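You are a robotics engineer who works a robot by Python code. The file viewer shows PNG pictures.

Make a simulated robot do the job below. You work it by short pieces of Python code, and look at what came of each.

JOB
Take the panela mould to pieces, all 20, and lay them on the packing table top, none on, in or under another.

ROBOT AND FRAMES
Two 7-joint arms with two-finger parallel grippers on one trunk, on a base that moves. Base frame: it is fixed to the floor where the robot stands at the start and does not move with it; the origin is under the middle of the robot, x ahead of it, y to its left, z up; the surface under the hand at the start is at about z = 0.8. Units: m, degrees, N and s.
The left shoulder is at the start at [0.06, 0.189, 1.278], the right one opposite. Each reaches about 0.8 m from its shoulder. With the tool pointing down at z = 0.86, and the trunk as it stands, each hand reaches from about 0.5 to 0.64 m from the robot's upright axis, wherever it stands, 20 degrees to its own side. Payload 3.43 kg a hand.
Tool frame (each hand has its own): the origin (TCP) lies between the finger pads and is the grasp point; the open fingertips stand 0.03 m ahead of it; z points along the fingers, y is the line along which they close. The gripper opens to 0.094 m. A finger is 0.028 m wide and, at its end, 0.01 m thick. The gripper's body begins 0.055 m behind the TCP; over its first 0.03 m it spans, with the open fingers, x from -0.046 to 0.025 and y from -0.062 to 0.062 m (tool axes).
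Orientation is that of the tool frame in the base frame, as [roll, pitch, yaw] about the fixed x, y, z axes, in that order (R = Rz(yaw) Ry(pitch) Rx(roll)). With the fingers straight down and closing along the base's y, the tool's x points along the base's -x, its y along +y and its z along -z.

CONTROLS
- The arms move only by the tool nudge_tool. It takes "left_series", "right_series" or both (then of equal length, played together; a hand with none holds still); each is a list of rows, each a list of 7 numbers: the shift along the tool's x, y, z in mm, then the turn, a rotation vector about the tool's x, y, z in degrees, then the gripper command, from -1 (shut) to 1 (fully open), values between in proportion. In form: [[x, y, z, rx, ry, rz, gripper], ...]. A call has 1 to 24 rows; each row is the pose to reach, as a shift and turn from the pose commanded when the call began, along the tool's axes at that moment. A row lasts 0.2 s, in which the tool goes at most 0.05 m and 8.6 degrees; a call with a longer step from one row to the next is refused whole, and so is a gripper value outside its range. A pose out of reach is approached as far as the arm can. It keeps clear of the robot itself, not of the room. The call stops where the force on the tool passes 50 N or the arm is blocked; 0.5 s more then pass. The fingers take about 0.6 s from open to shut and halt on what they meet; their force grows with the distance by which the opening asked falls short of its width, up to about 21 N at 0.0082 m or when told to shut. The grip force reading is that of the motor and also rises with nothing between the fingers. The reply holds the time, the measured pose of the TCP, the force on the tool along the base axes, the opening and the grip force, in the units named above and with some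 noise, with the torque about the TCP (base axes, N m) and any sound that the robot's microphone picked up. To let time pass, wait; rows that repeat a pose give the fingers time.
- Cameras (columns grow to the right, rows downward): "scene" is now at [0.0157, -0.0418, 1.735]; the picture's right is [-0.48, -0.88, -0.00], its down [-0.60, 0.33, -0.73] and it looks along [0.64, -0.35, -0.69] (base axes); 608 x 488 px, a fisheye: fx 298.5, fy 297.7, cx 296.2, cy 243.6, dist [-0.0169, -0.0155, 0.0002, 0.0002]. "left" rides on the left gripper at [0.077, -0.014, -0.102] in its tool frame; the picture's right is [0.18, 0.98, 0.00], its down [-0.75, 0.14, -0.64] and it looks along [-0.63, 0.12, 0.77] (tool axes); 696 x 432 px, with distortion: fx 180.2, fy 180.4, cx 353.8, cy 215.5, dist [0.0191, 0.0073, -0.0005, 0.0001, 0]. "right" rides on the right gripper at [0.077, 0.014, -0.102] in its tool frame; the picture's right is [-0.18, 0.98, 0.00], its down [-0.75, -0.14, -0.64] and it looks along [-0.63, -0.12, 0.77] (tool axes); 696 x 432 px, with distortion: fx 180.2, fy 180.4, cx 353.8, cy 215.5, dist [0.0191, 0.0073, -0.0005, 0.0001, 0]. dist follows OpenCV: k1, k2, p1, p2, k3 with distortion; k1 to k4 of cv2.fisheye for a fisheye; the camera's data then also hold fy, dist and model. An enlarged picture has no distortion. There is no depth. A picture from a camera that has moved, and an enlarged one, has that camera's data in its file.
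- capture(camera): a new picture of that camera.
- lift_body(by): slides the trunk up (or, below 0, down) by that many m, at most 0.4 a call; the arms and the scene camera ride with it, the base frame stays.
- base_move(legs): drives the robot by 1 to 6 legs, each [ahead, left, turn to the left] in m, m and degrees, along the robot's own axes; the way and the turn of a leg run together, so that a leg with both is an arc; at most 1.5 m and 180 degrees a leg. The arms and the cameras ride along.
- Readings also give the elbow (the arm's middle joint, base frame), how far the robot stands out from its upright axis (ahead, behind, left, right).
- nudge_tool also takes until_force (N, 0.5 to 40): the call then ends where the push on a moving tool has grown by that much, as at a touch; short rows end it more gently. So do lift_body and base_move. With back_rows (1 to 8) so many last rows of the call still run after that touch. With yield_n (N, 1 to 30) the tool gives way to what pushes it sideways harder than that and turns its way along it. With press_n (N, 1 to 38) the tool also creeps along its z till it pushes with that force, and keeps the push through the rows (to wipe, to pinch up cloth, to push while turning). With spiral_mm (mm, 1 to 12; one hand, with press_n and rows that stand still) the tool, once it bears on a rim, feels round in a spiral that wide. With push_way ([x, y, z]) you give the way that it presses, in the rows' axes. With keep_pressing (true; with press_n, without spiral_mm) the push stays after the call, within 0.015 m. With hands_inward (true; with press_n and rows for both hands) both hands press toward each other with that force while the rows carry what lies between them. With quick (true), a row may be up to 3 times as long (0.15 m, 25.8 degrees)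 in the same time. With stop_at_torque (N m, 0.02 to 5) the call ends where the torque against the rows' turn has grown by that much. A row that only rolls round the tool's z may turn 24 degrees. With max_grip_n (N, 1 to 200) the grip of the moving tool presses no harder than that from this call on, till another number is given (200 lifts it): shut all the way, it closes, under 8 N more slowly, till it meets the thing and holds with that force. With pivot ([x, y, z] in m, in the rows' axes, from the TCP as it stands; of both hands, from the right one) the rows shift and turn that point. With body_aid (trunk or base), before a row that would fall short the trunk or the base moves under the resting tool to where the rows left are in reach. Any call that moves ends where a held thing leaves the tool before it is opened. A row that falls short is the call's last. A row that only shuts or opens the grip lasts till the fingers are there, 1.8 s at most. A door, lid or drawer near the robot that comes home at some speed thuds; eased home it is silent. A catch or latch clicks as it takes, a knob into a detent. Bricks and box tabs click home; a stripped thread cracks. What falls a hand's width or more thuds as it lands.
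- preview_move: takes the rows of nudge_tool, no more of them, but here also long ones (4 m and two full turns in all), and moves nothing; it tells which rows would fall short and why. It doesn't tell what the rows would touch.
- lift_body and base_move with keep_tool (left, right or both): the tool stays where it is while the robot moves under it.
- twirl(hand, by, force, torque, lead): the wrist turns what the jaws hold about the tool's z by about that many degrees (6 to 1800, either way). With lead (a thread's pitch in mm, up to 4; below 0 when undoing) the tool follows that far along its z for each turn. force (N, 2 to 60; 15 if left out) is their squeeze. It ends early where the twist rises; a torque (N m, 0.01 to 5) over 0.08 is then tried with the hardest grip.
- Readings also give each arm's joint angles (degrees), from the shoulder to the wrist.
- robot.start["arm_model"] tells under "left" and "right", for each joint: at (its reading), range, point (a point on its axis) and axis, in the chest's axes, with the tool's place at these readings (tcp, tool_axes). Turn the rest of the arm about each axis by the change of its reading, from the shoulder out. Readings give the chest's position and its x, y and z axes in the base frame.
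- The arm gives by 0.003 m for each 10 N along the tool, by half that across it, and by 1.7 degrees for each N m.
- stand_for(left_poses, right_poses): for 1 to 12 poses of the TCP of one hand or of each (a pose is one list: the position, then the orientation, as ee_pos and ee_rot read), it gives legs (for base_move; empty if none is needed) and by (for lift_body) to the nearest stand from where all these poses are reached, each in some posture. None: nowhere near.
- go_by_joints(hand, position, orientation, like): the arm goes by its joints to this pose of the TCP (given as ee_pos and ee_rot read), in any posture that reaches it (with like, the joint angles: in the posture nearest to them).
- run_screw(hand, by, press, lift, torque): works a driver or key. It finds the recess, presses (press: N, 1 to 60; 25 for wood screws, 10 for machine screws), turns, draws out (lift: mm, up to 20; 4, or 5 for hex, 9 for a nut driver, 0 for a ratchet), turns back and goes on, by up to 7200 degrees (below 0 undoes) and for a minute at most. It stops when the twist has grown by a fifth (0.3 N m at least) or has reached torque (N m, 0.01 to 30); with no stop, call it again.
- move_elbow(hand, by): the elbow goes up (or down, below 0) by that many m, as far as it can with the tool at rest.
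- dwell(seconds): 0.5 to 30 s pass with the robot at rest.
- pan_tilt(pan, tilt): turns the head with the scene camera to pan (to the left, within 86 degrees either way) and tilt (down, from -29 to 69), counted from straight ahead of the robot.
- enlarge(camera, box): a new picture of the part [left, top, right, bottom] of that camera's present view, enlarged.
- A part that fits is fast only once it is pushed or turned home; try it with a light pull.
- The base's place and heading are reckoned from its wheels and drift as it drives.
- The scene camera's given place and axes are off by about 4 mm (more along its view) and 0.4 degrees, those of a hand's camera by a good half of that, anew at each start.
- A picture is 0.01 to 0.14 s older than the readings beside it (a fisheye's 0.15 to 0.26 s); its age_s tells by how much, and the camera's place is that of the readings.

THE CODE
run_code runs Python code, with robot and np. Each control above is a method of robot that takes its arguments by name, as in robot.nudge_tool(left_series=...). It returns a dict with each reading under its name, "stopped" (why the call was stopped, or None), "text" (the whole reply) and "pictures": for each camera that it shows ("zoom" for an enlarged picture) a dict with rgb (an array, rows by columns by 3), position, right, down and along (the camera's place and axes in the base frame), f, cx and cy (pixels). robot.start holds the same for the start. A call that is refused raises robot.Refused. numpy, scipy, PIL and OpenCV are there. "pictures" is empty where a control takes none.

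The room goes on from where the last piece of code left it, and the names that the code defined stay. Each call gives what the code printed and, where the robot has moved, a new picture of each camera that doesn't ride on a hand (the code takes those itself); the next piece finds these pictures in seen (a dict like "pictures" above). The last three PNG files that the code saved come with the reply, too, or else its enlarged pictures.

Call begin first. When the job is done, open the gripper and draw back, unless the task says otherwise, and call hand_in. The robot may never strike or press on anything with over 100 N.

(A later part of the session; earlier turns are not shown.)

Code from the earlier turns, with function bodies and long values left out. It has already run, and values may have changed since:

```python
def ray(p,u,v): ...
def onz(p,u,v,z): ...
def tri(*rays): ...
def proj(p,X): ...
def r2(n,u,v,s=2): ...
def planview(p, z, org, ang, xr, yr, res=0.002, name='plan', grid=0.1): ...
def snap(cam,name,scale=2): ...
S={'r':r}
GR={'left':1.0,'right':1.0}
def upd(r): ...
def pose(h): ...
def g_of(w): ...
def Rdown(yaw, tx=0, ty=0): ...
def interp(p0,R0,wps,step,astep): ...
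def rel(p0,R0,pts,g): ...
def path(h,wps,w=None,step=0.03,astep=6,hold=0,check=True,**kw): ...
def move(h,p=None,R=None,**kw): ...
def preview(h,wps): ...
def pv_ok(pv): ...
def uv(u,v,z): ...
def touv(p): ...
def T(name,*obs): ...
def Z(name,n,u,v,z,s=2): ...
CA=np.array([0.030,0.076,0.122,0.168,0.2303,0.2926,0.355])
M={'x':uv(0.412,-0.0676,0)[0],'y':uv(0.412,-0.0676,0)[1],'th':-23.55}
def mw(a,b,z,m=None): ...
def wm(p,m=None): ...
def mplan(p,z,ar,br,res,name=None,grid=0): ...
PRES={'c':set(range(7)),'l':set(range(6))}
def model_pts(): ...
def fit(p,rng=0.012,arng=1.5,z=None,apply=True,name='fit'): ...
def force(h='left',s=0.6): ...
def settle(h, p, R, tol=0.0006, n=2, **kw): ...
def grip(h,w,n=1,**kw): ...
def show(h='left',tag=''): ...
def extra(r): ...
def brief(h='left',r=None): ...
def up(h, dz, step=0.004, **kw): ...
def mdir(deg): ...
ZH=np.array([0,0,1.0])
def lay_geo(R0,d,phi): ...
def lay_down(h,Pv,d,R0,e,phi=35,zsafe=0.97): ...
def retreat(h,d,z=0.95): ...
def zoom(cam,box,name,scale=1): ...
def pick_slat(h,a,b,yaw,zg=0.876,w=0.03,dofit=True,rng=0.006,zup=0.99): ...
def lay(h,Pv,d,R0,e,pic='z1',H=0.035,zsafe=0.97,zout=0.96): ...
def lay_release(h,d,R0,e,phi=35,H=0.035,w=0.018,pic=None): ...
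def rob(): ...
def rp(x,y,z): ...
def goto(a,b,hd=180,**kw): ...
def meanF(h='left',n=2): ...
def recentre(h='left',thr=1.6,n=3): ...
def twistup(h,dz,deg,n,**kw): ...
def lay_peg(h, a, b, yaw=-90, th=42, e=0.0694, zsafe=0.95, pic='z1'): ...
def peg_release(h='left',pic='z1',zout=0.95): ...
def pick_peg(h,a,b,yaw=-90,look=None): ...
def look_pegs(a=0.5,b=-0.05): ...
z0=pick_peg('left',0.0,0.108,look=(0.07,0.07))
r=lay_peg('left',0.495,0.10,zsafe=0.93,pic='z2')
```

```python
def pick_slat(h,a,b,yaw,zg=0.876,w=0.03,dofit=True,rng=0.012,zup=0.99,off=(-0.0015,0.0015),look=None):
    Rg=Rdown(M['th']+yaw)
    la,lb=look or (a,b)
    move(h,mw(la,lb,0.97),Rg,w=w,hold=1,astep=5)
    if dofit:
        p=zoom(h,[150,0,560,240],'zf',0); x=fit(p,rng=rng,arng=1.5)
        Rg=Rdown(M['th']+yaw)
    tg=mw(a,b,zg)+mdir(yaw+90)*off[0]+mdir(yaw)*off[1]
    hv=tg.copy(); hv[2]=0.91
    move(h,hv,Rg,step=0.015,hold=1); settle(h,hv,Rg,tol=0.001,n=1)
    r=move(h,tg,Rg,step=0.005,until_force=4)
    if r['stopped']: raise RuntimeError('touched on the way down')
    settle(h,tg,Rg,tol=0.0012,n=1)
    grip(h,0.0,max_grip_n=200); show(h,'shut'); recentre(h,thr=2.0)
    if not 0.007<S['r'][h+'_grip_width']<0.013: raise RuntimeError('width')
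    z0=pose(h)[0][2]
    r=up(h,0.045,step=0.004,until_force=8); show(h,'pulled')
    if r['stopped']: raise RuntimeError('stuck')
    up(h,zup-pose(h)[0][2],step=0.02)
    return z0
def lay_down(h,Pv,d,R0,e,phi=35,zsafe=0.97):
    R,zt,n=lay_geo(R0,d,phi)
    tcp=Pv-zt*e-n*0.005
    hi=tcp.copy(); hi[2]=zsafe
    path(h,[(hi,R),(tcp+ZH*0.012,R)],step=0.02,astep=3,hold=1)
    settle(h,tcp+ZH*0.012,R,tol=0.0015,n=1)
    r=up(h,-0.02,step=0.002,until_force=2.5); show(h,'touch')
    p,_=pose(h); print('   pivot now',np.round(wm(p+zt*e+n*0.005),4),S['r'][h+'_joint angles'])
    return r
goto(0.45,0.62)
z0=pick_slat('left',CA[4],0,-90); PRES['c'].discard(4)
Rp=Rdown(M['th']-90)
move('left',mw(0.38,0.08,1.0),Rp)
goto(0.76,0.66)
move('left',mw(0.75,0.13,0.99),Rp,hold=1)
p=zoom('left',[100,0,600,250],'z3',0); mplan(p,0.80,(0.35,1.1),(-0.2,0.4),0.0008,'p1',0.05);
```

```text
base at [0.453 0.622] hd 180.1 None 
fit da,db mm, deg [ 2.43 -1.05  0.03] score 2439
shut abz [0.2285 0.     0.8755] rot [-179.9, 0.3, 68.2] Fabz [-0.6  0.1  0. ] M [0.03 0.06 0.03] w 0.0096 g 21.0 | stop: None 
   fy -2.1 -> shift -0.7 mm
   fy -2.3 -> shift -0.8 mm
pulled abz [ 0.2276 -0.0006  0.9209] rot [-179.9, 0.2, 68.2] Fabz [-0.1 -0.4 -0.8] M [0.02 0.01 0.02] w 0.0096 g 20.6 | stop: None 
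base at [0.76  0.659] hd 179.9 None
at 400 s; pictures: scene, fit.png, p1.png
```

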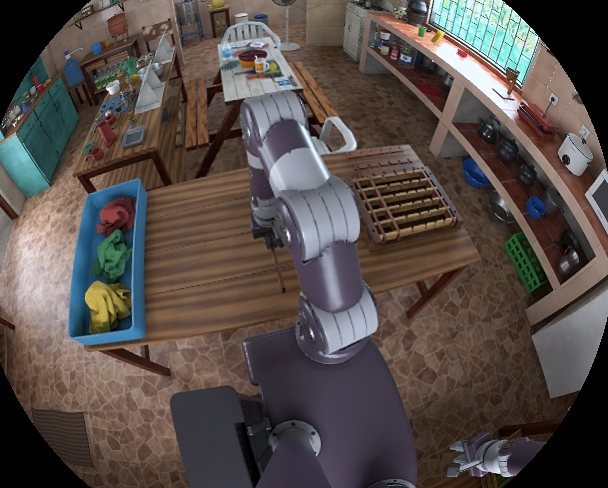

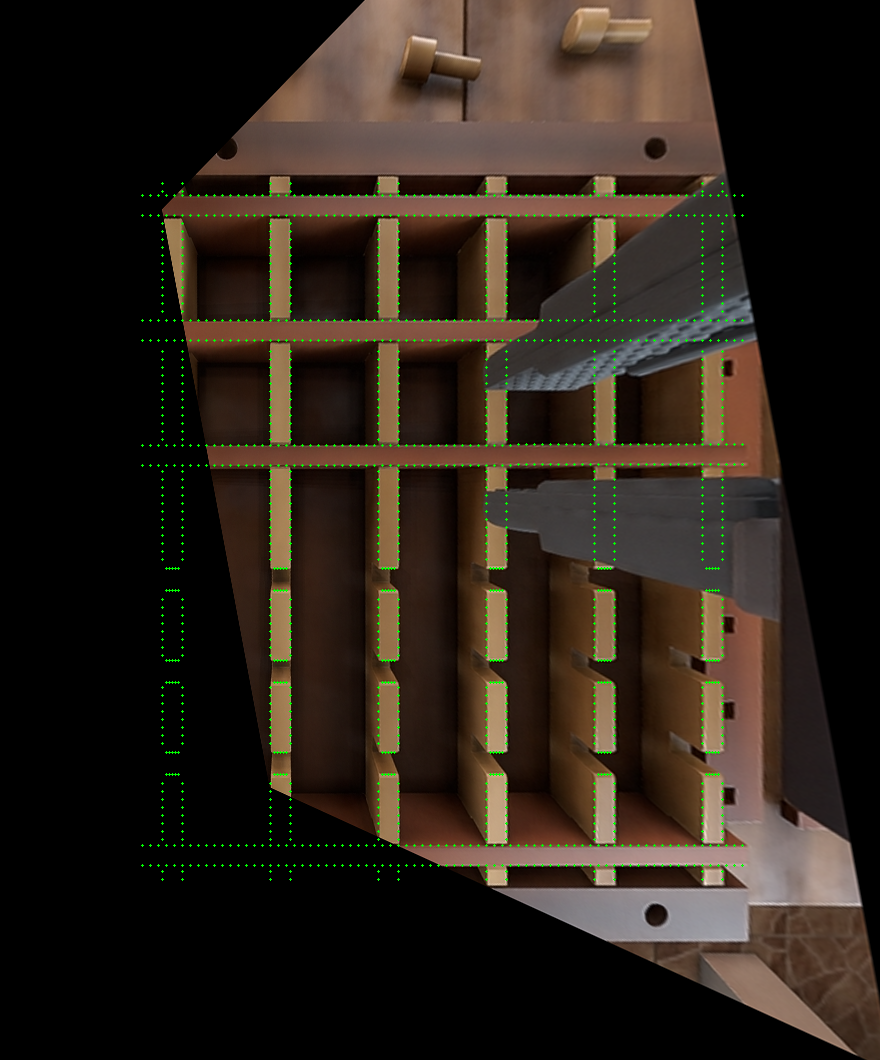

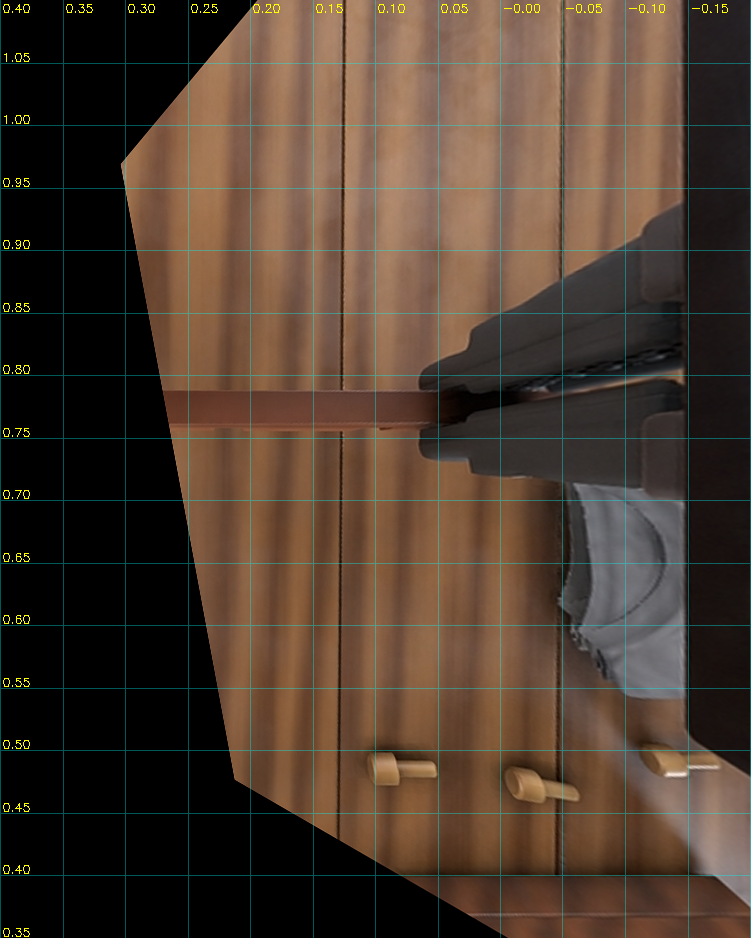

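```python
def lay(h,Pv,d,R0,e,pic='z1',H=0.035,zsafe=0.95,zout=0.95):
    r=lay_down(h,Pv,d,R0,e,zsafe=zsafe)
    if not r['stopped']: raise RuntimeError('no touch')
    lay_release(h,d,R0,e,H=H,pic=pic)
    retreat(h,d,zout)
def look_zone(a,b,ar=(0.35,1.0),z=1.04):
    move('left',mw(a,b,z),Rdown(M['th']-90),w=0.094,astep=3,hold=1)
    p=zoom('left',[100,0,600,250],'z3',0); mplan(p,0.81,ar,(-0.25,0.4),0.0008,'p1',0.05)
lay('left',mw(0.79,0.137,0.8),mdir(180),Rp,z0-0.8287)
look_zone(0.74,0.17)
```

```text
touch abz [0.767  0.1358 0.841 ] rot [145.1, 0.3, 68.5] Fabz [-0.6 -1.2  0.8] M [ 0.22 -0.05  0.07] w 0.0096 g 20.6 | stop: stopped in row 9 (left hand): the force on the tool changed by as much as was asked; the c 
   pivot now [0.7902 0.1358 0.7991] [81.3, 56.3, 54.2, 62.4, -71.9, 36.5, 78.8]
laid abz [0.742  0.1356 0.839 ] rot [145.0, 0.3, 68.1] Fabz [0.3 0.3 0.2] M [-0.01  0.04 -0.02] w 0.0171 g 0.1 | stop: None
at 415 s; pictures: scene, z1.png, p1.png
```

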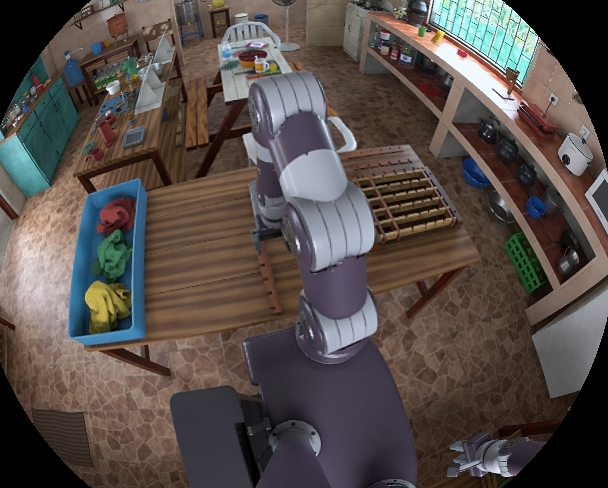

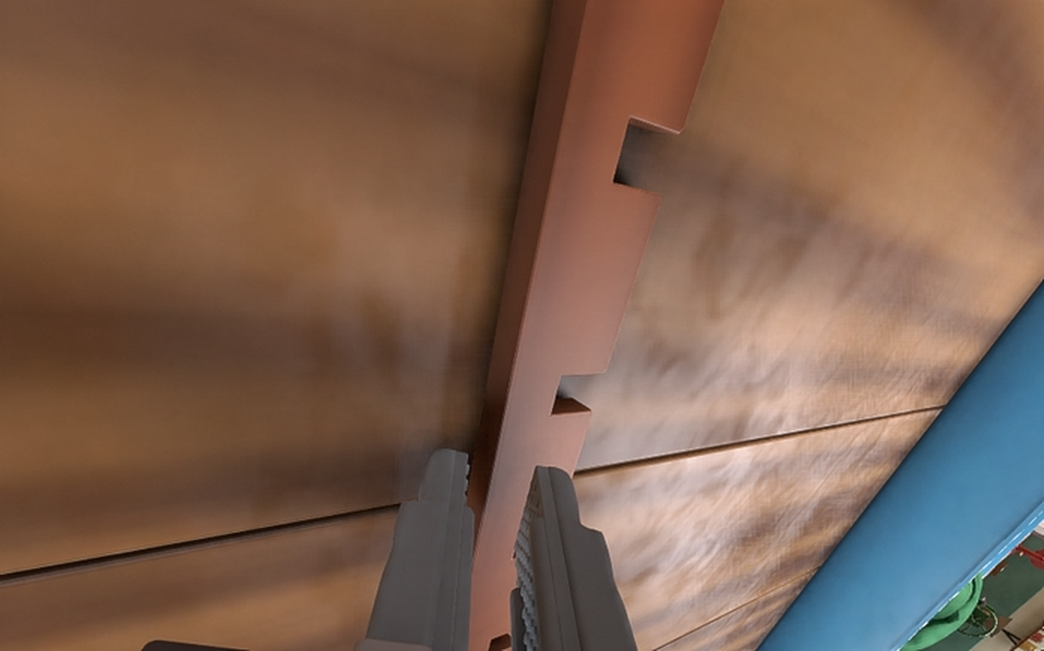

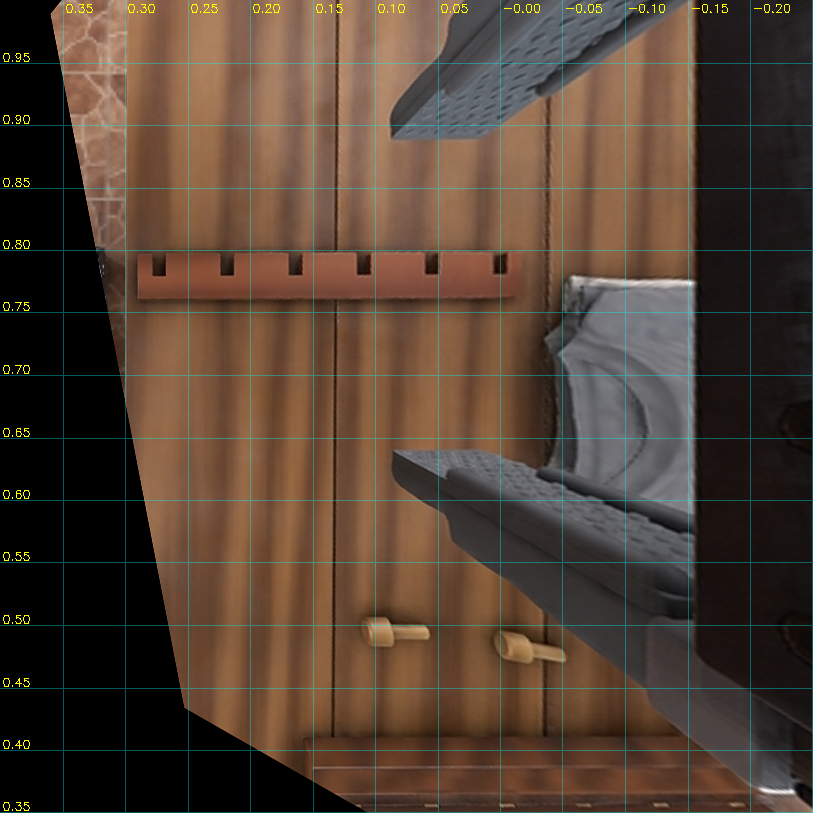

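```python
move('left',mw(0.66,0.12,1.0),Rp,w=0.03)
goto(0.48,0.64)
z0=pick_slat('left',CA[5],0,-90); PRES['c'].discard(5)
Rp=Rdown(M['th']-90)
move('left',mw(0.42,0.10,1.0),Rp)
goto(0.69,0.66)
lay('left',mw(0.722,0.136,0.8),mdir(180),Rp,z0-0.8287)
look_zone(0.72,0.17)
```

```text
base at [0.48  0.639] hd 179.8 None 
fit da,db mm, deg [ 2.13 -3.24  0.33] score 1923
shut abz [ 0.2917 -0.0007  0.8759] rot [180.0, -0.1, 68.6] Fabz [-1.4  0.3 -0.4] M [-0.08  0.   -0.16] w 0.009 g 21.2 | stop: None 
pulled abz [ 0.2919 -0.001   0.9211] rot [179.9, -0.1, 68.9] Fabz [ 0.8 -0.4 -1.1] M [ 0.01  0.01 -0.02] w 0.009 g 21.3 | stop: None 
base at [0.69  0.661] hd 179.7 None 
touch abz [0.6989 0.1372 0.8431] rot [145.1, 0.0, 68.5] Fabz [ 0.2 -0.1 -1.3] M [-0.    0.01 -0.01] w 0.009 g 20.8 | stop: stopped in row 8 (left hand): the force on the tool changed by as much as was asked; the c 
   pivot now [0.7219 0.1372 0.8016] [82.5, 56.9, 51.9, 64.9, -73.7, 36.1, 79.7]
laid abz [0.6728 0.135  0.8401] rot [144.8, -0.1, 68.5] Fabz [0.1 0.  0.2] M [ 0.01 -0.04  0.01] w 0.0185 g 0.0 | stop: None
at 448 s; pictures: scene, fit.png, z1.png, p1.png
```

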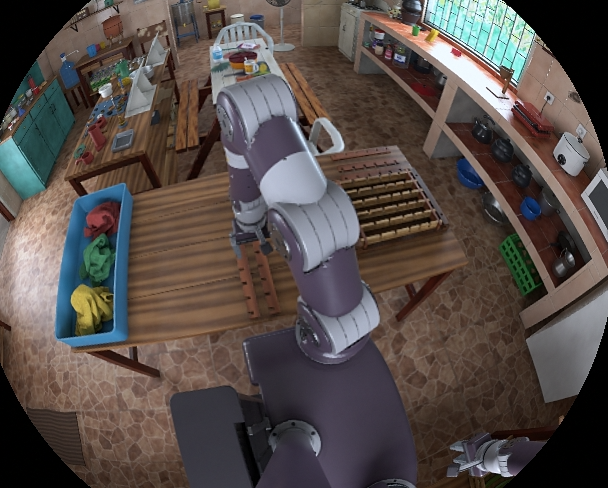

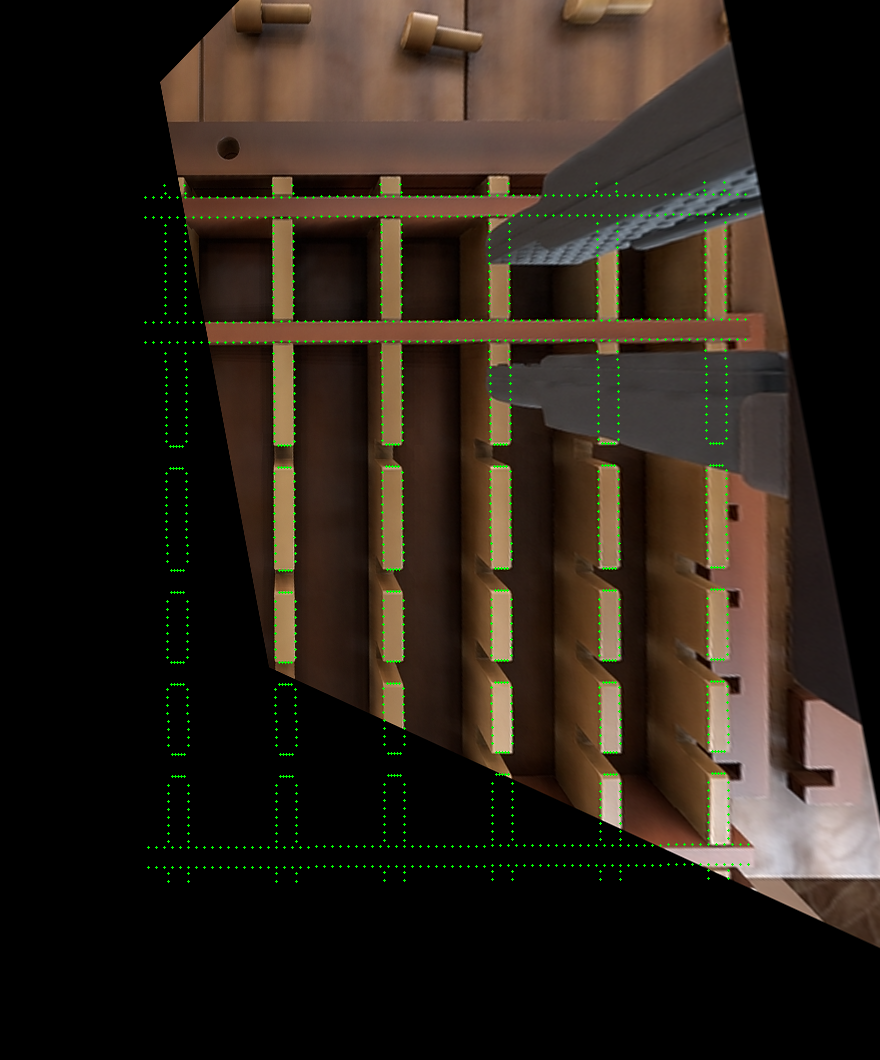

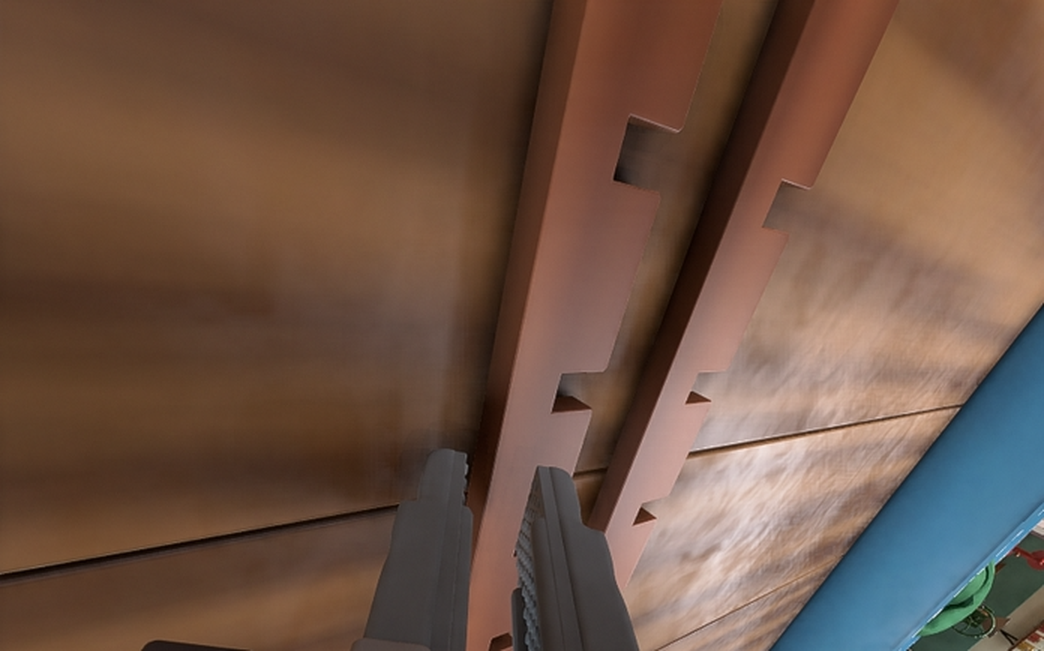

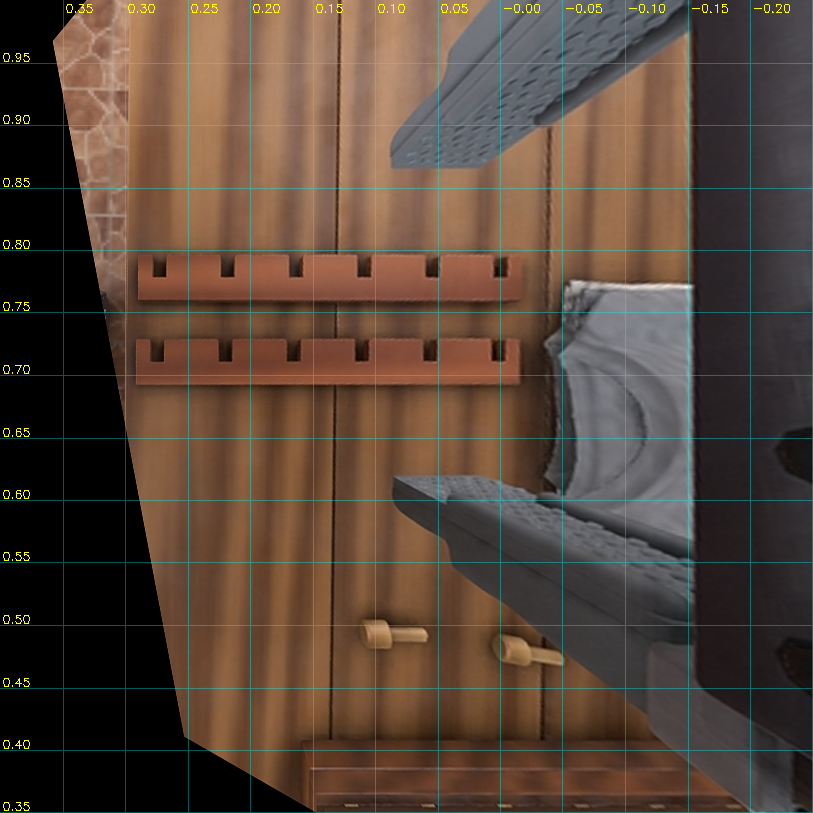

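```python
move('left',mw(0.64,0.12,1.0),Rp,w=0.03)
goto(0.50,0.62)
move('left',mw(0.33,0.03,0.97),Rp,hold=1)
p=zoom('left',[150,0,560,240],'zf',0); fit(p,name=None)
Rp=Rdown(M['th']-90)
for a in (CA[6]-0.003,0.387):
    move('left',mw(a,0,0.91),Rp,w=0.0,hold=1); settle('left',mw(a,0,0.91),Rp,tol=0.001,n=1)
    r=up('left',-0.035,step=0.002,until_force=2); show()
    if a>0.38: zoom('left',[250,60,470,240],'z1',2)
    up('left',0.02,step=0.01)
move('left',mw(0.38,0.06,0.93),Rp,w=0.094,hold=1)
zoom('left',[260,40,440,170],'z2',2);
```

```text
base at [0.498 0.621] hd 179.5 None 
fit da,db mm, deg [-0.8  0.5 -0. ] score 1740
 abz [0.3507 0.0005 0.8938] rot [-180.0, 0.2, 68.8] Fabz [ 0.5 -0.   0.1] M [ 0.04 -0.    0.  ] w 0.0002 g 14.9 | stop: stopped in row 9 (left hand): the force on the tool changed by as much as was asked; the c 
 abz [ 0.3889 -0.0004  0.8926] rot [-180.0, -0.3, 68.5] Fabz [0.4 0.6 0.5] M [ 0.01  0.02 -0.01] w 0.0002 g 16.2 | stop: stopped in row 12 (left hand): the force on the tool changed by as much as was asked; the
at 464 s; pictures: scene, z1.png, z2.png
```

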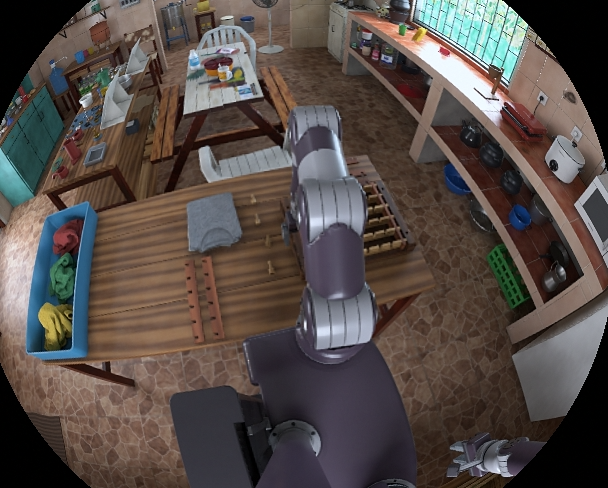

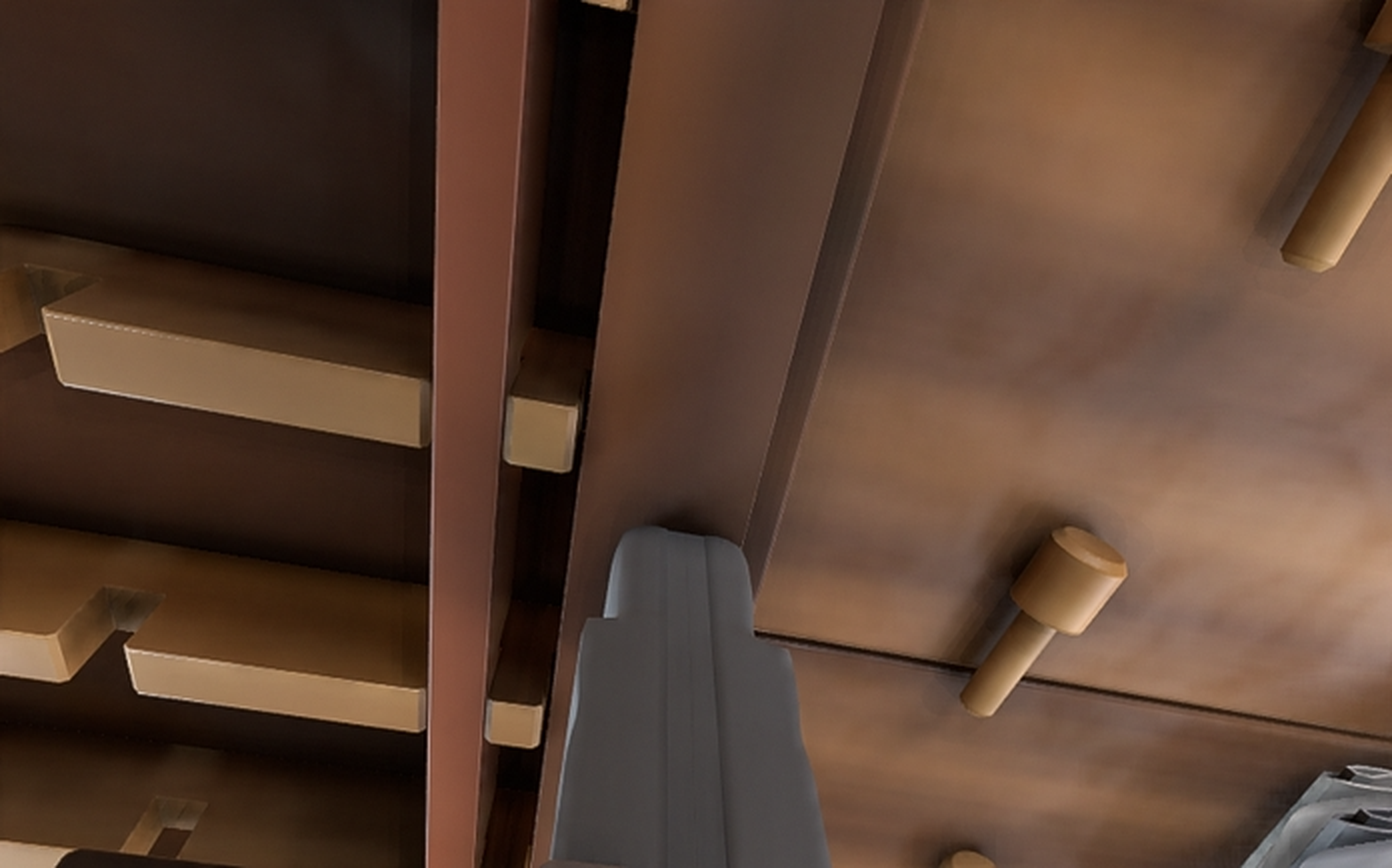

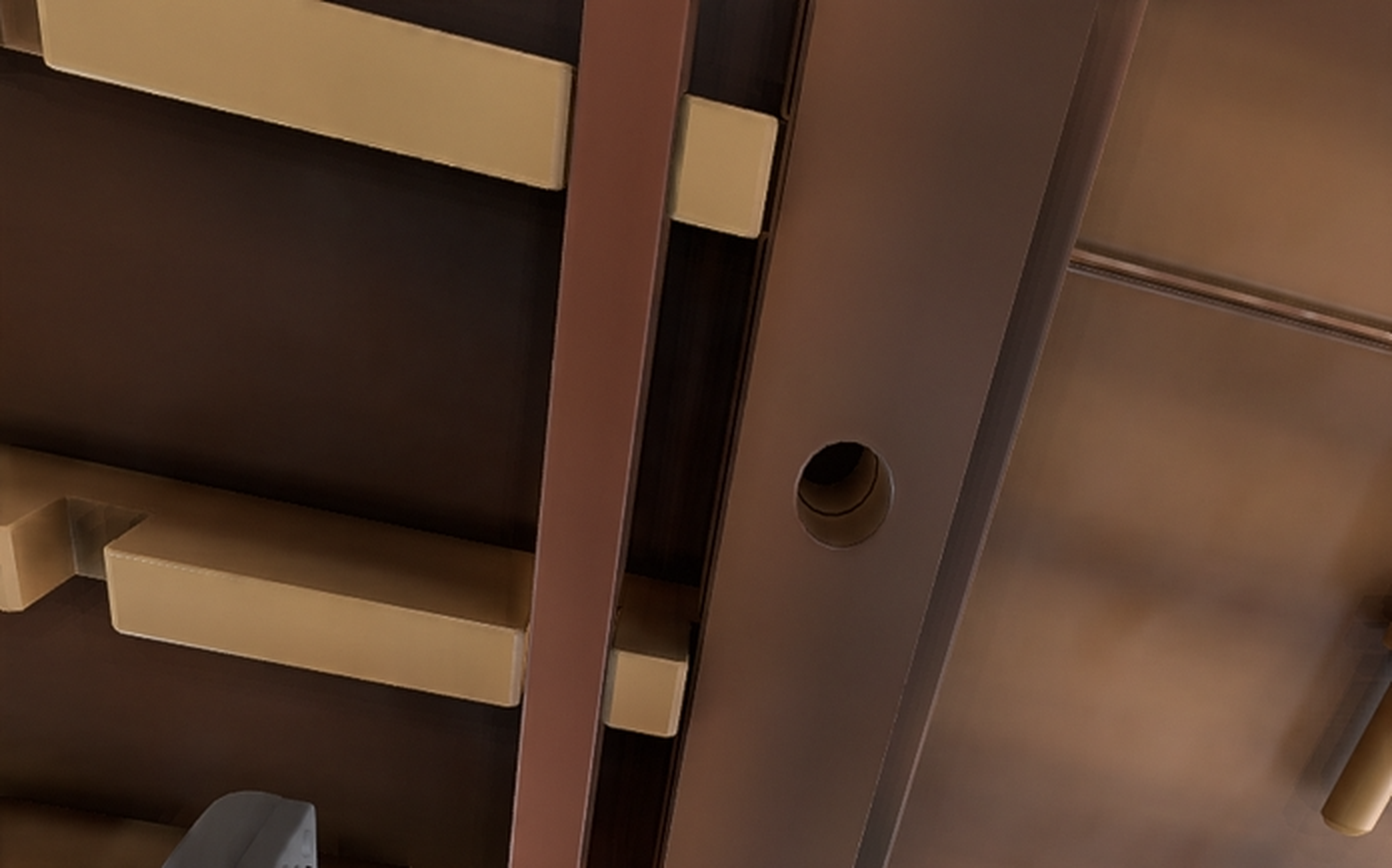

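```python
def drag_bar(a,da):
    Rp=Rdown(M['th']-90); tg=mw(a,0.001,0.905)
    move('left',tg+ZH*0.02,Rp,w=0.0); move('left',tg,Rp,hold=1); settle('left',tg,Rp,tol=0.001,n=1)
    r=up('left',-0.02,step=0.002,until_force=2); show(tag='touch')
    n=7
    rows=[[0,0,0,0,0,0,-1]]*4+[[0,da*1000*i/n,0,0,0,0,-1] for i in range(1,n+1)]+[[0,da*1000,0,0,0,0,-1]]
    r=upd(robot.nudge_tool(left_series=rows,press_n=3)); show(tag='dragged')
    up('left',0.02,step=0.005)
def look_bar(a):
    move('left',mw(a+0.014,-0.04,1.0),Rdown(M['th']-90),w=0.094,hold=1)
    p=zoom('left',[150,0,560,240],'zf',0); fit(p,rng=0.004,name=None)
    mplan(p,0.8655,(a-0.08,a+0.06),(-0.18,0.18),0.0003,'p1',0.02)
drag_bar(0.384,0.006)
look_bar(0.385)
```

```text
touch abz [ 0.3835 -0.0002  0.8922] rot [-179.9, 0.0, 68.9] Fabz [-0.6  0.3 -0.2] M [ 0.03 -0.02 -0.01] w 0.0 g 16.4 | stop: stopped in row 9 (left hand): the force on the tool changed by as much as was asked; the c 
dragged abz [0.39   0.0003 0.8916] rot [-180.0, 0.0, 68.6] Fabz [0.  0.4 2.7] M [0.02 0.02 0.03] w 0.0 g 16.2 | stop: None 
fit da,db mm, deg [0.5 0.  0. ] score 1200
at 474 s; pictures: scene, p1.png
```

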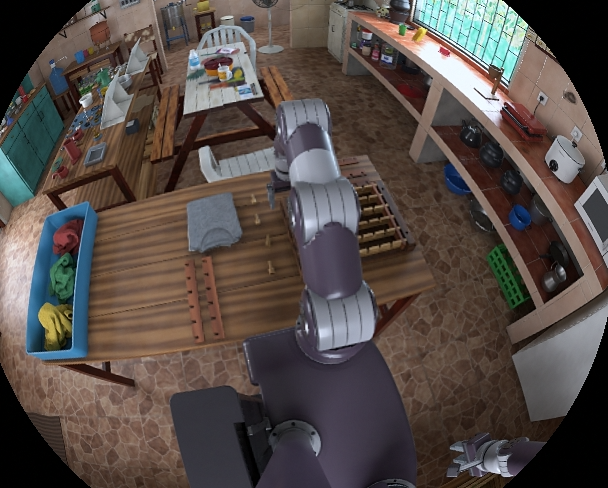

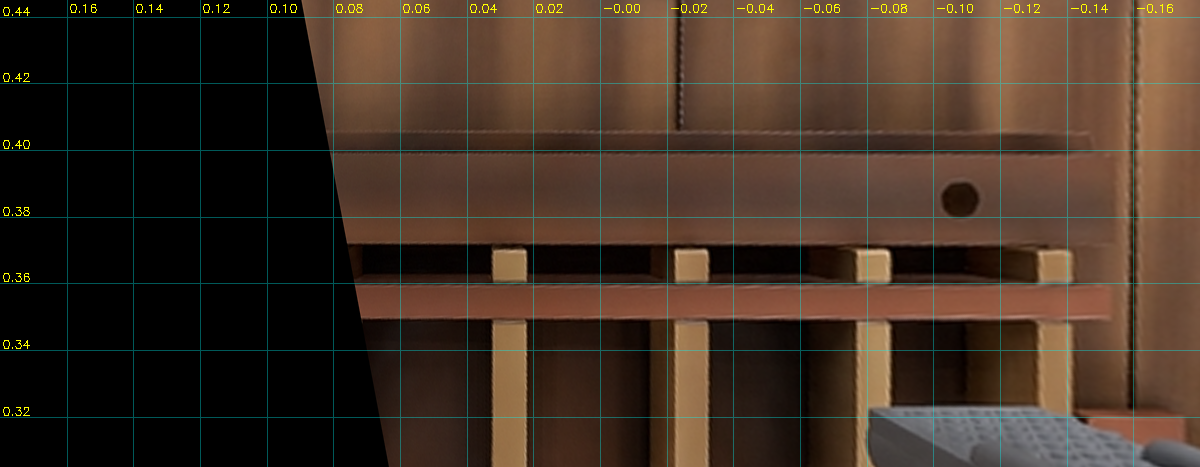

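```python
Rp=Rdown(M['th']-90)
move('left',mw(0.355,0.0,0.93),Rp,w=0.018,hold=1)
tg=mw(0.3555-0.0015-0.0025,-0.0015,0.897)
move('left',tg,Rp,step=0.008,hold=1); settle('left',tg,Rp,tol=0.0006,n=3); show()
zoom('left',[300,120,420,230],'z1',2);
```

```text
abz [ 0.3518 -0.0011  0.8973] rot [179.8, 0.1, 68.7] Fabz [-0.   0.1  0.5] M [-0.04 -0.01  0.  ] w 0.0178 g 0.0 | stop: None
at 478 s; pictures: scene, z1.png
```

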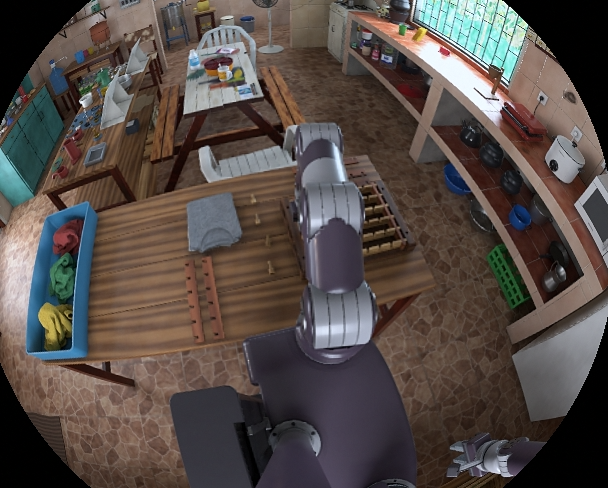

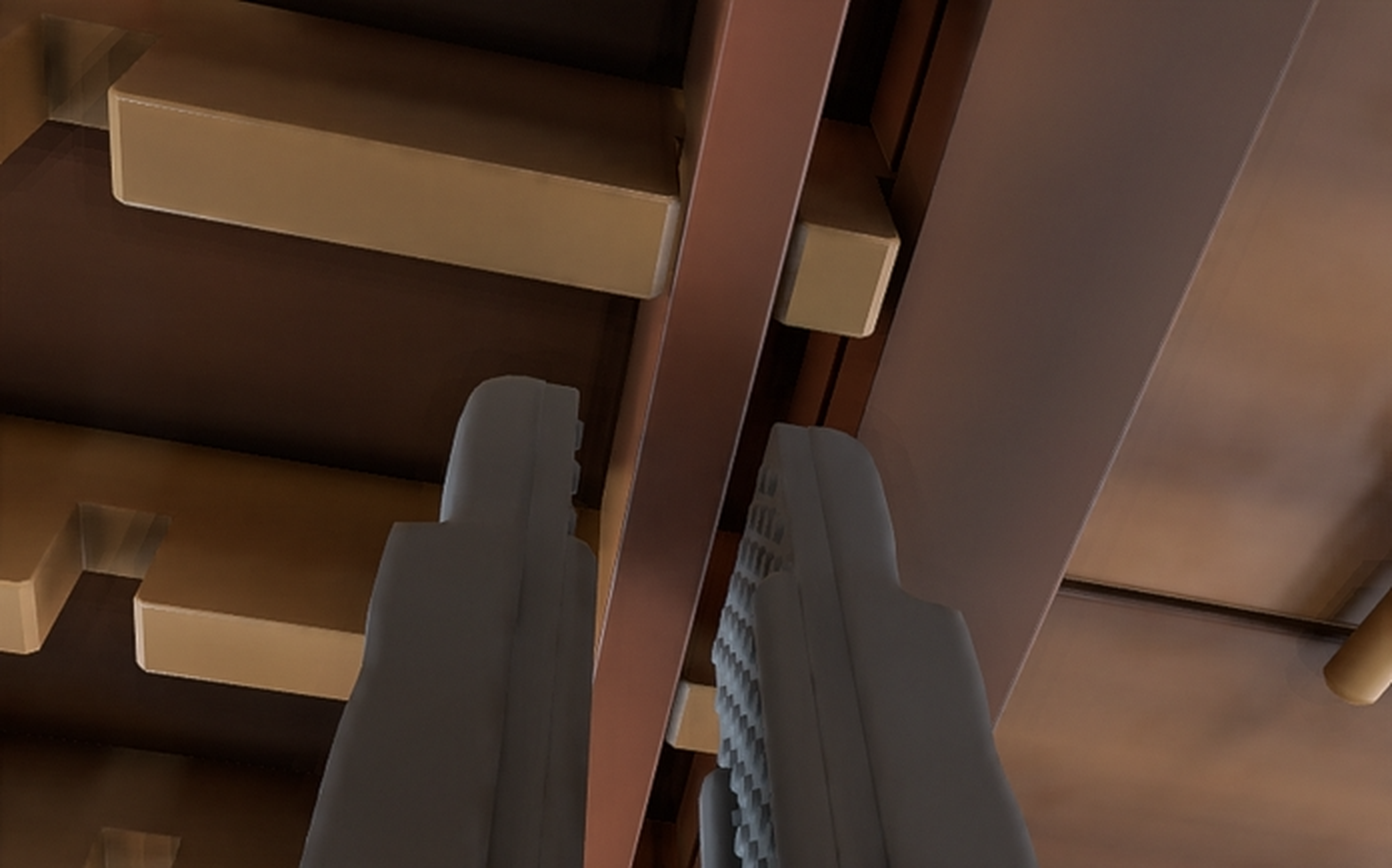

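```python
def intool(n,u,v,zt,s=2):
    p,R=pose('left'); o,d=r2(n,u,v,s); o=R.inv().apply(o-p); d=R.inv().apply(d)
    return np.round((o+d*(zt-o[2])/d[2])*1000,1)
print('pad',intool('z1',778,426,0.030),'other pad',intool('z1',578,388,0.030),'back',intool('z1',880,475,0.024))
print('slat far edge',intool('z1',741,400,0.0335),'near edge',intool('z1',652,400,0.0335),'bar edge',intool('z1',868,400,0.0347))
```

```text
pad [12.9 10.9 30. ] other pad [13.3 -9.7 30. ] back [12.5 20.9 24. ]
slat far edge [13.4  7.1 33.5] near edge [11.7 -1.9 33.5] bar edge [15.2 20.2 34.7]
at 478 s; pictures: none, as the robot has not moved
```

```python
grip('left',0.0138,n=3)
zoom('left',[300,120,420,230],'z1',2)
r=up('left',-0.015,step=0.0015,until_force=4); show()
zoom('left',[300,120,420,230],'z2',2);
```

```text
abz [ 0.3505 -0.002   0.8926] rot [179.7, 0.1, 68.7] Fabz [0.4 0.1 1.2] M [-0.07 -0.03  0.02] w 0.0138 g 0.0 | stop: stopped in row 6 (left hand): the force on the tool changed by as much as was asked; the c
at 480 s; pictures: scene, z1.png, z2.png
```

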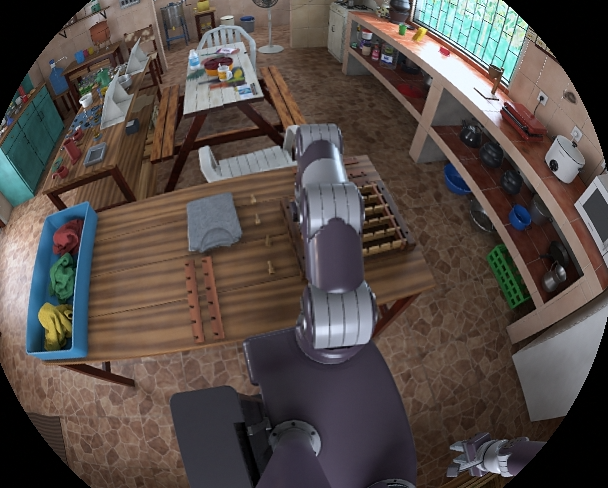

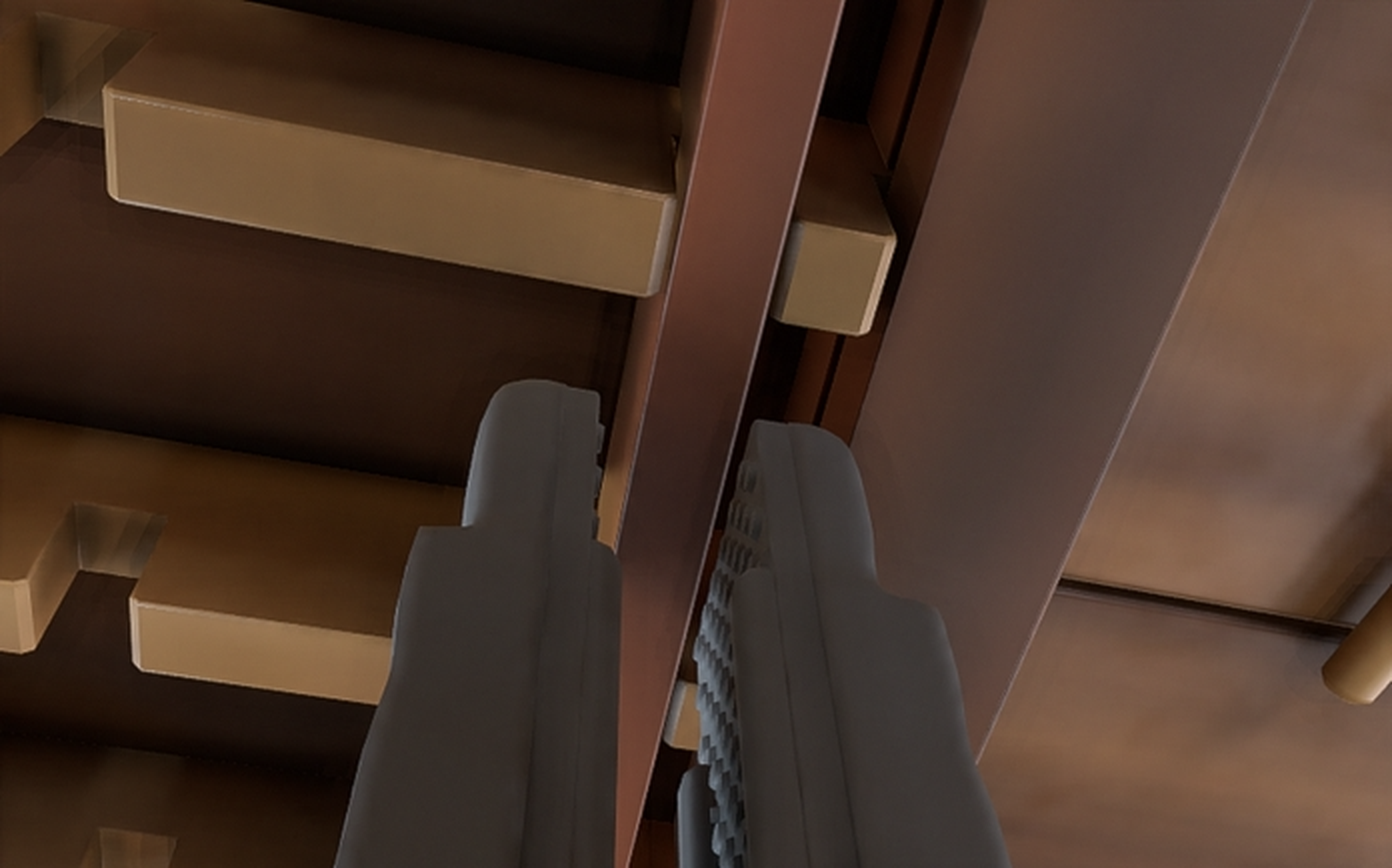

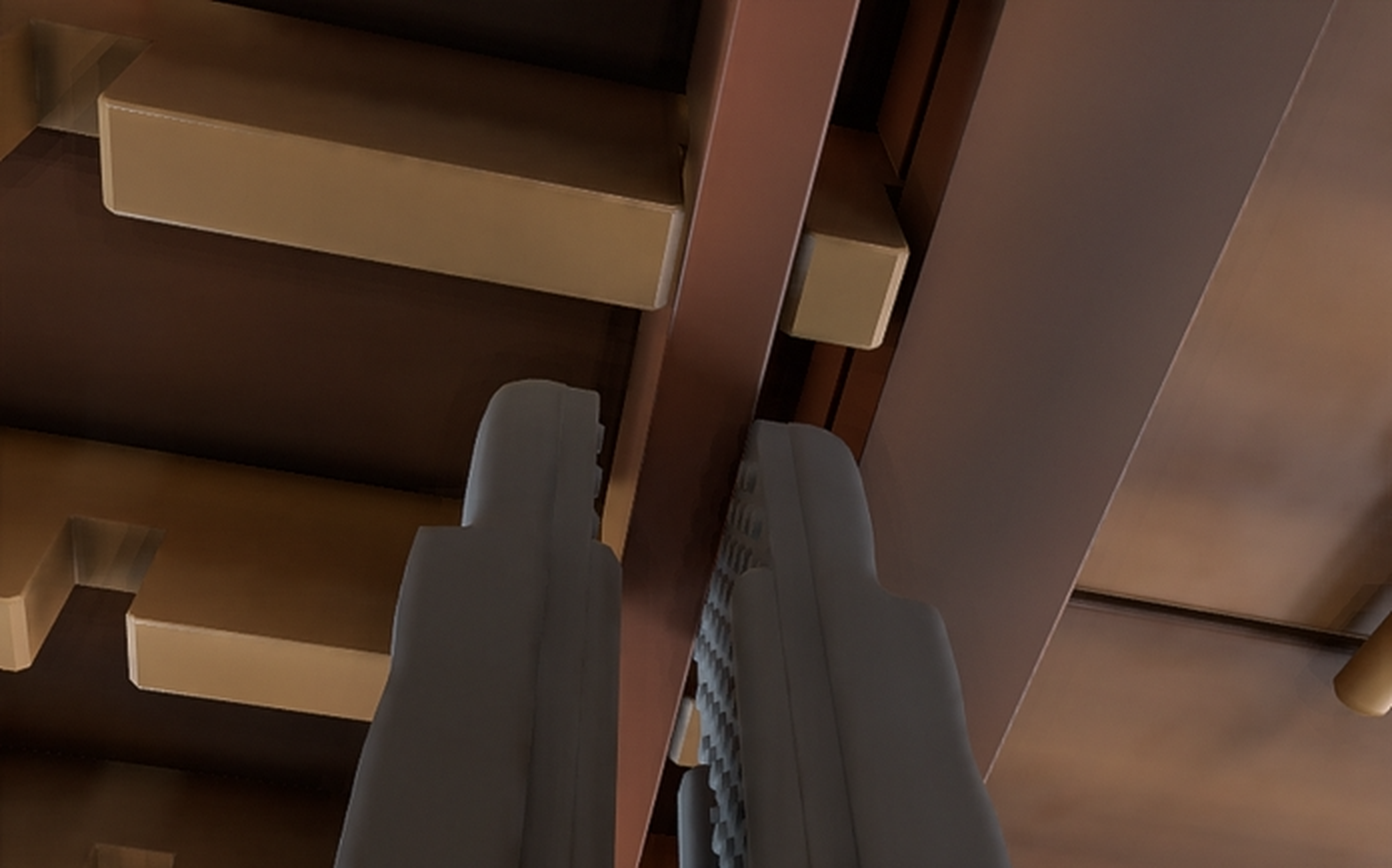

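```python
upd(robot.nudge_tool(left_series=[[0,0.6,-1,0,0,0,GR['left']],[0,1.3,-1,0,0,0,GR['left']],[0,1.3,-1,0,0,0,GR['left']]])); show()
r=up('left',-0.0115,step=0.0015,until_force=4); show()
zoom('left',[300,120,420,230],'z2',2);
```

```text
abz [ 0.3521 -0.0011  0.8951] rot [179.8, 0.0, 68.7] Fabz [-0.8  0.2 -0.3] M [-0.02 -0.03 -0.02] w 0.0138 g 0.0 | stop: None 
 abz [ 0.3516 -0.0002  0.8834] rot [179.8, 0.0, 68.7] Fabz [-0.1 -0.   0.6] M [0.01 0.01 0.03] w 0.0138 g 0.1 | stop: None
at 483 s; pictures: scene, z2.png
```

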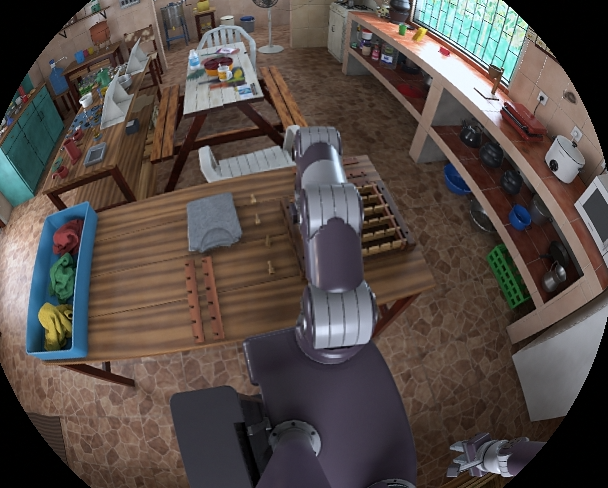

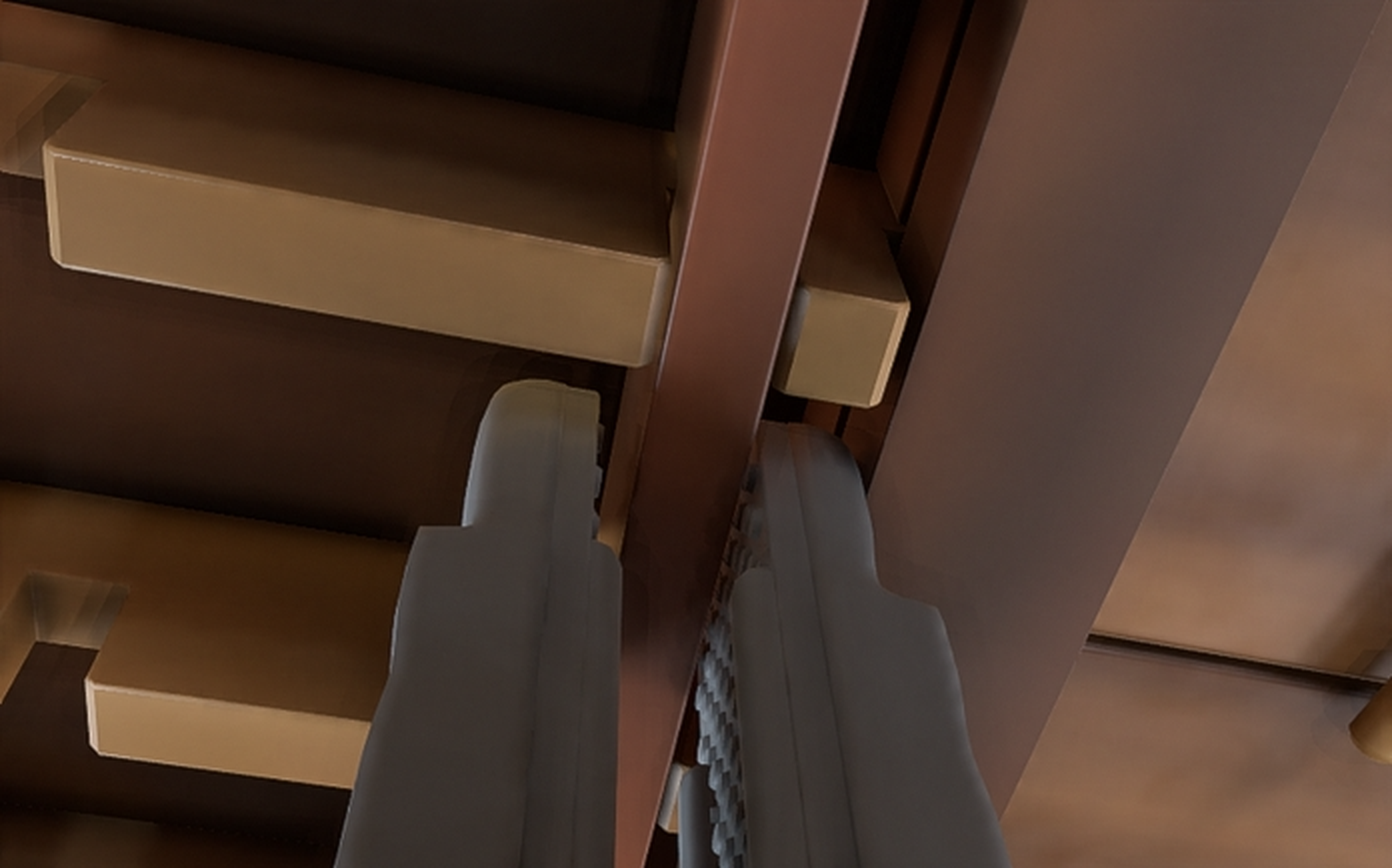

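```python
up('left',-0.002,step=0.001,until_force=4)
GR['left']=-1.0
upd(robot.nudge_tool(left_series=[[0,0.8,0,0,0,0,g_of(0.0138)],[0,1.6,0,0,0,0,-1],[0,1.6,0,0,0,0,-1],[0,1.6,0,0,0,0,-1]])); show(tag='shut'); recentre(thr=2.0)
z0=pose('left')[0][2]
r=up('left',0.045,step=0.003,until_force=8); show(tag='pulled')
assert not r['stopped']
up('left',0.07,step=0.02); PRES['c'].discard(6)
zoom('scene',[200,150,440,330],'z2',1.5)
move('left',mw(0.45,0.10,1.0),Rp)
goto(0.63,0.66)
lay('left',mw(0.654,0.135,0.8),mdir(180),Rp,z0-0.8287)
look_zone(0.66,0.17)
```

```text
shut abz [ 0.3539 -0.0008  0.8821] rot [179.8, 0.0, 68.7] Fabz [0.1 0.2 0. ] M [-0.05  0.04 -0.05] w 0.0093 g 21.2 | stop: None 
pulled abz [ 0.3542 -0.0013  0.9258] rot [179.7, 0.0, 68.7] Fabz [-0.3  0.2 -1.1] M [-0.01 -0.02 -0.04] w 0.0093 g 21.3 | stop: None 
base at [0.629 0.66 ] hd 179.7 None 
touch abz [0.6272 0.1341 0.8444] rot [144.8, 0.0, 68.4] Fabz [-0.9 -0.6  0.1] M [-0.11  0.02 -0.02] w 0.0093 g 20.8 | stop: stopped in row 9 (left hand): the force on the tool changed by as much as was asked; the c 
   pivot now [0.6537 0.1341 0.7978] [80.1, 57.1, 50.7, 65.4, -71.0, 36.8, 78.9]
laid abz [0.6038 0.1349 0.8406] rot [144.8, 0.0, 68.4] Fabz [-0.3 -0.3  0.6] M [-0.   -0.05  0.02] w 0.0181 g 0.1 | stop: None
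at 508 s; pictures: scene, z2.png, z1.png, p1.png
```

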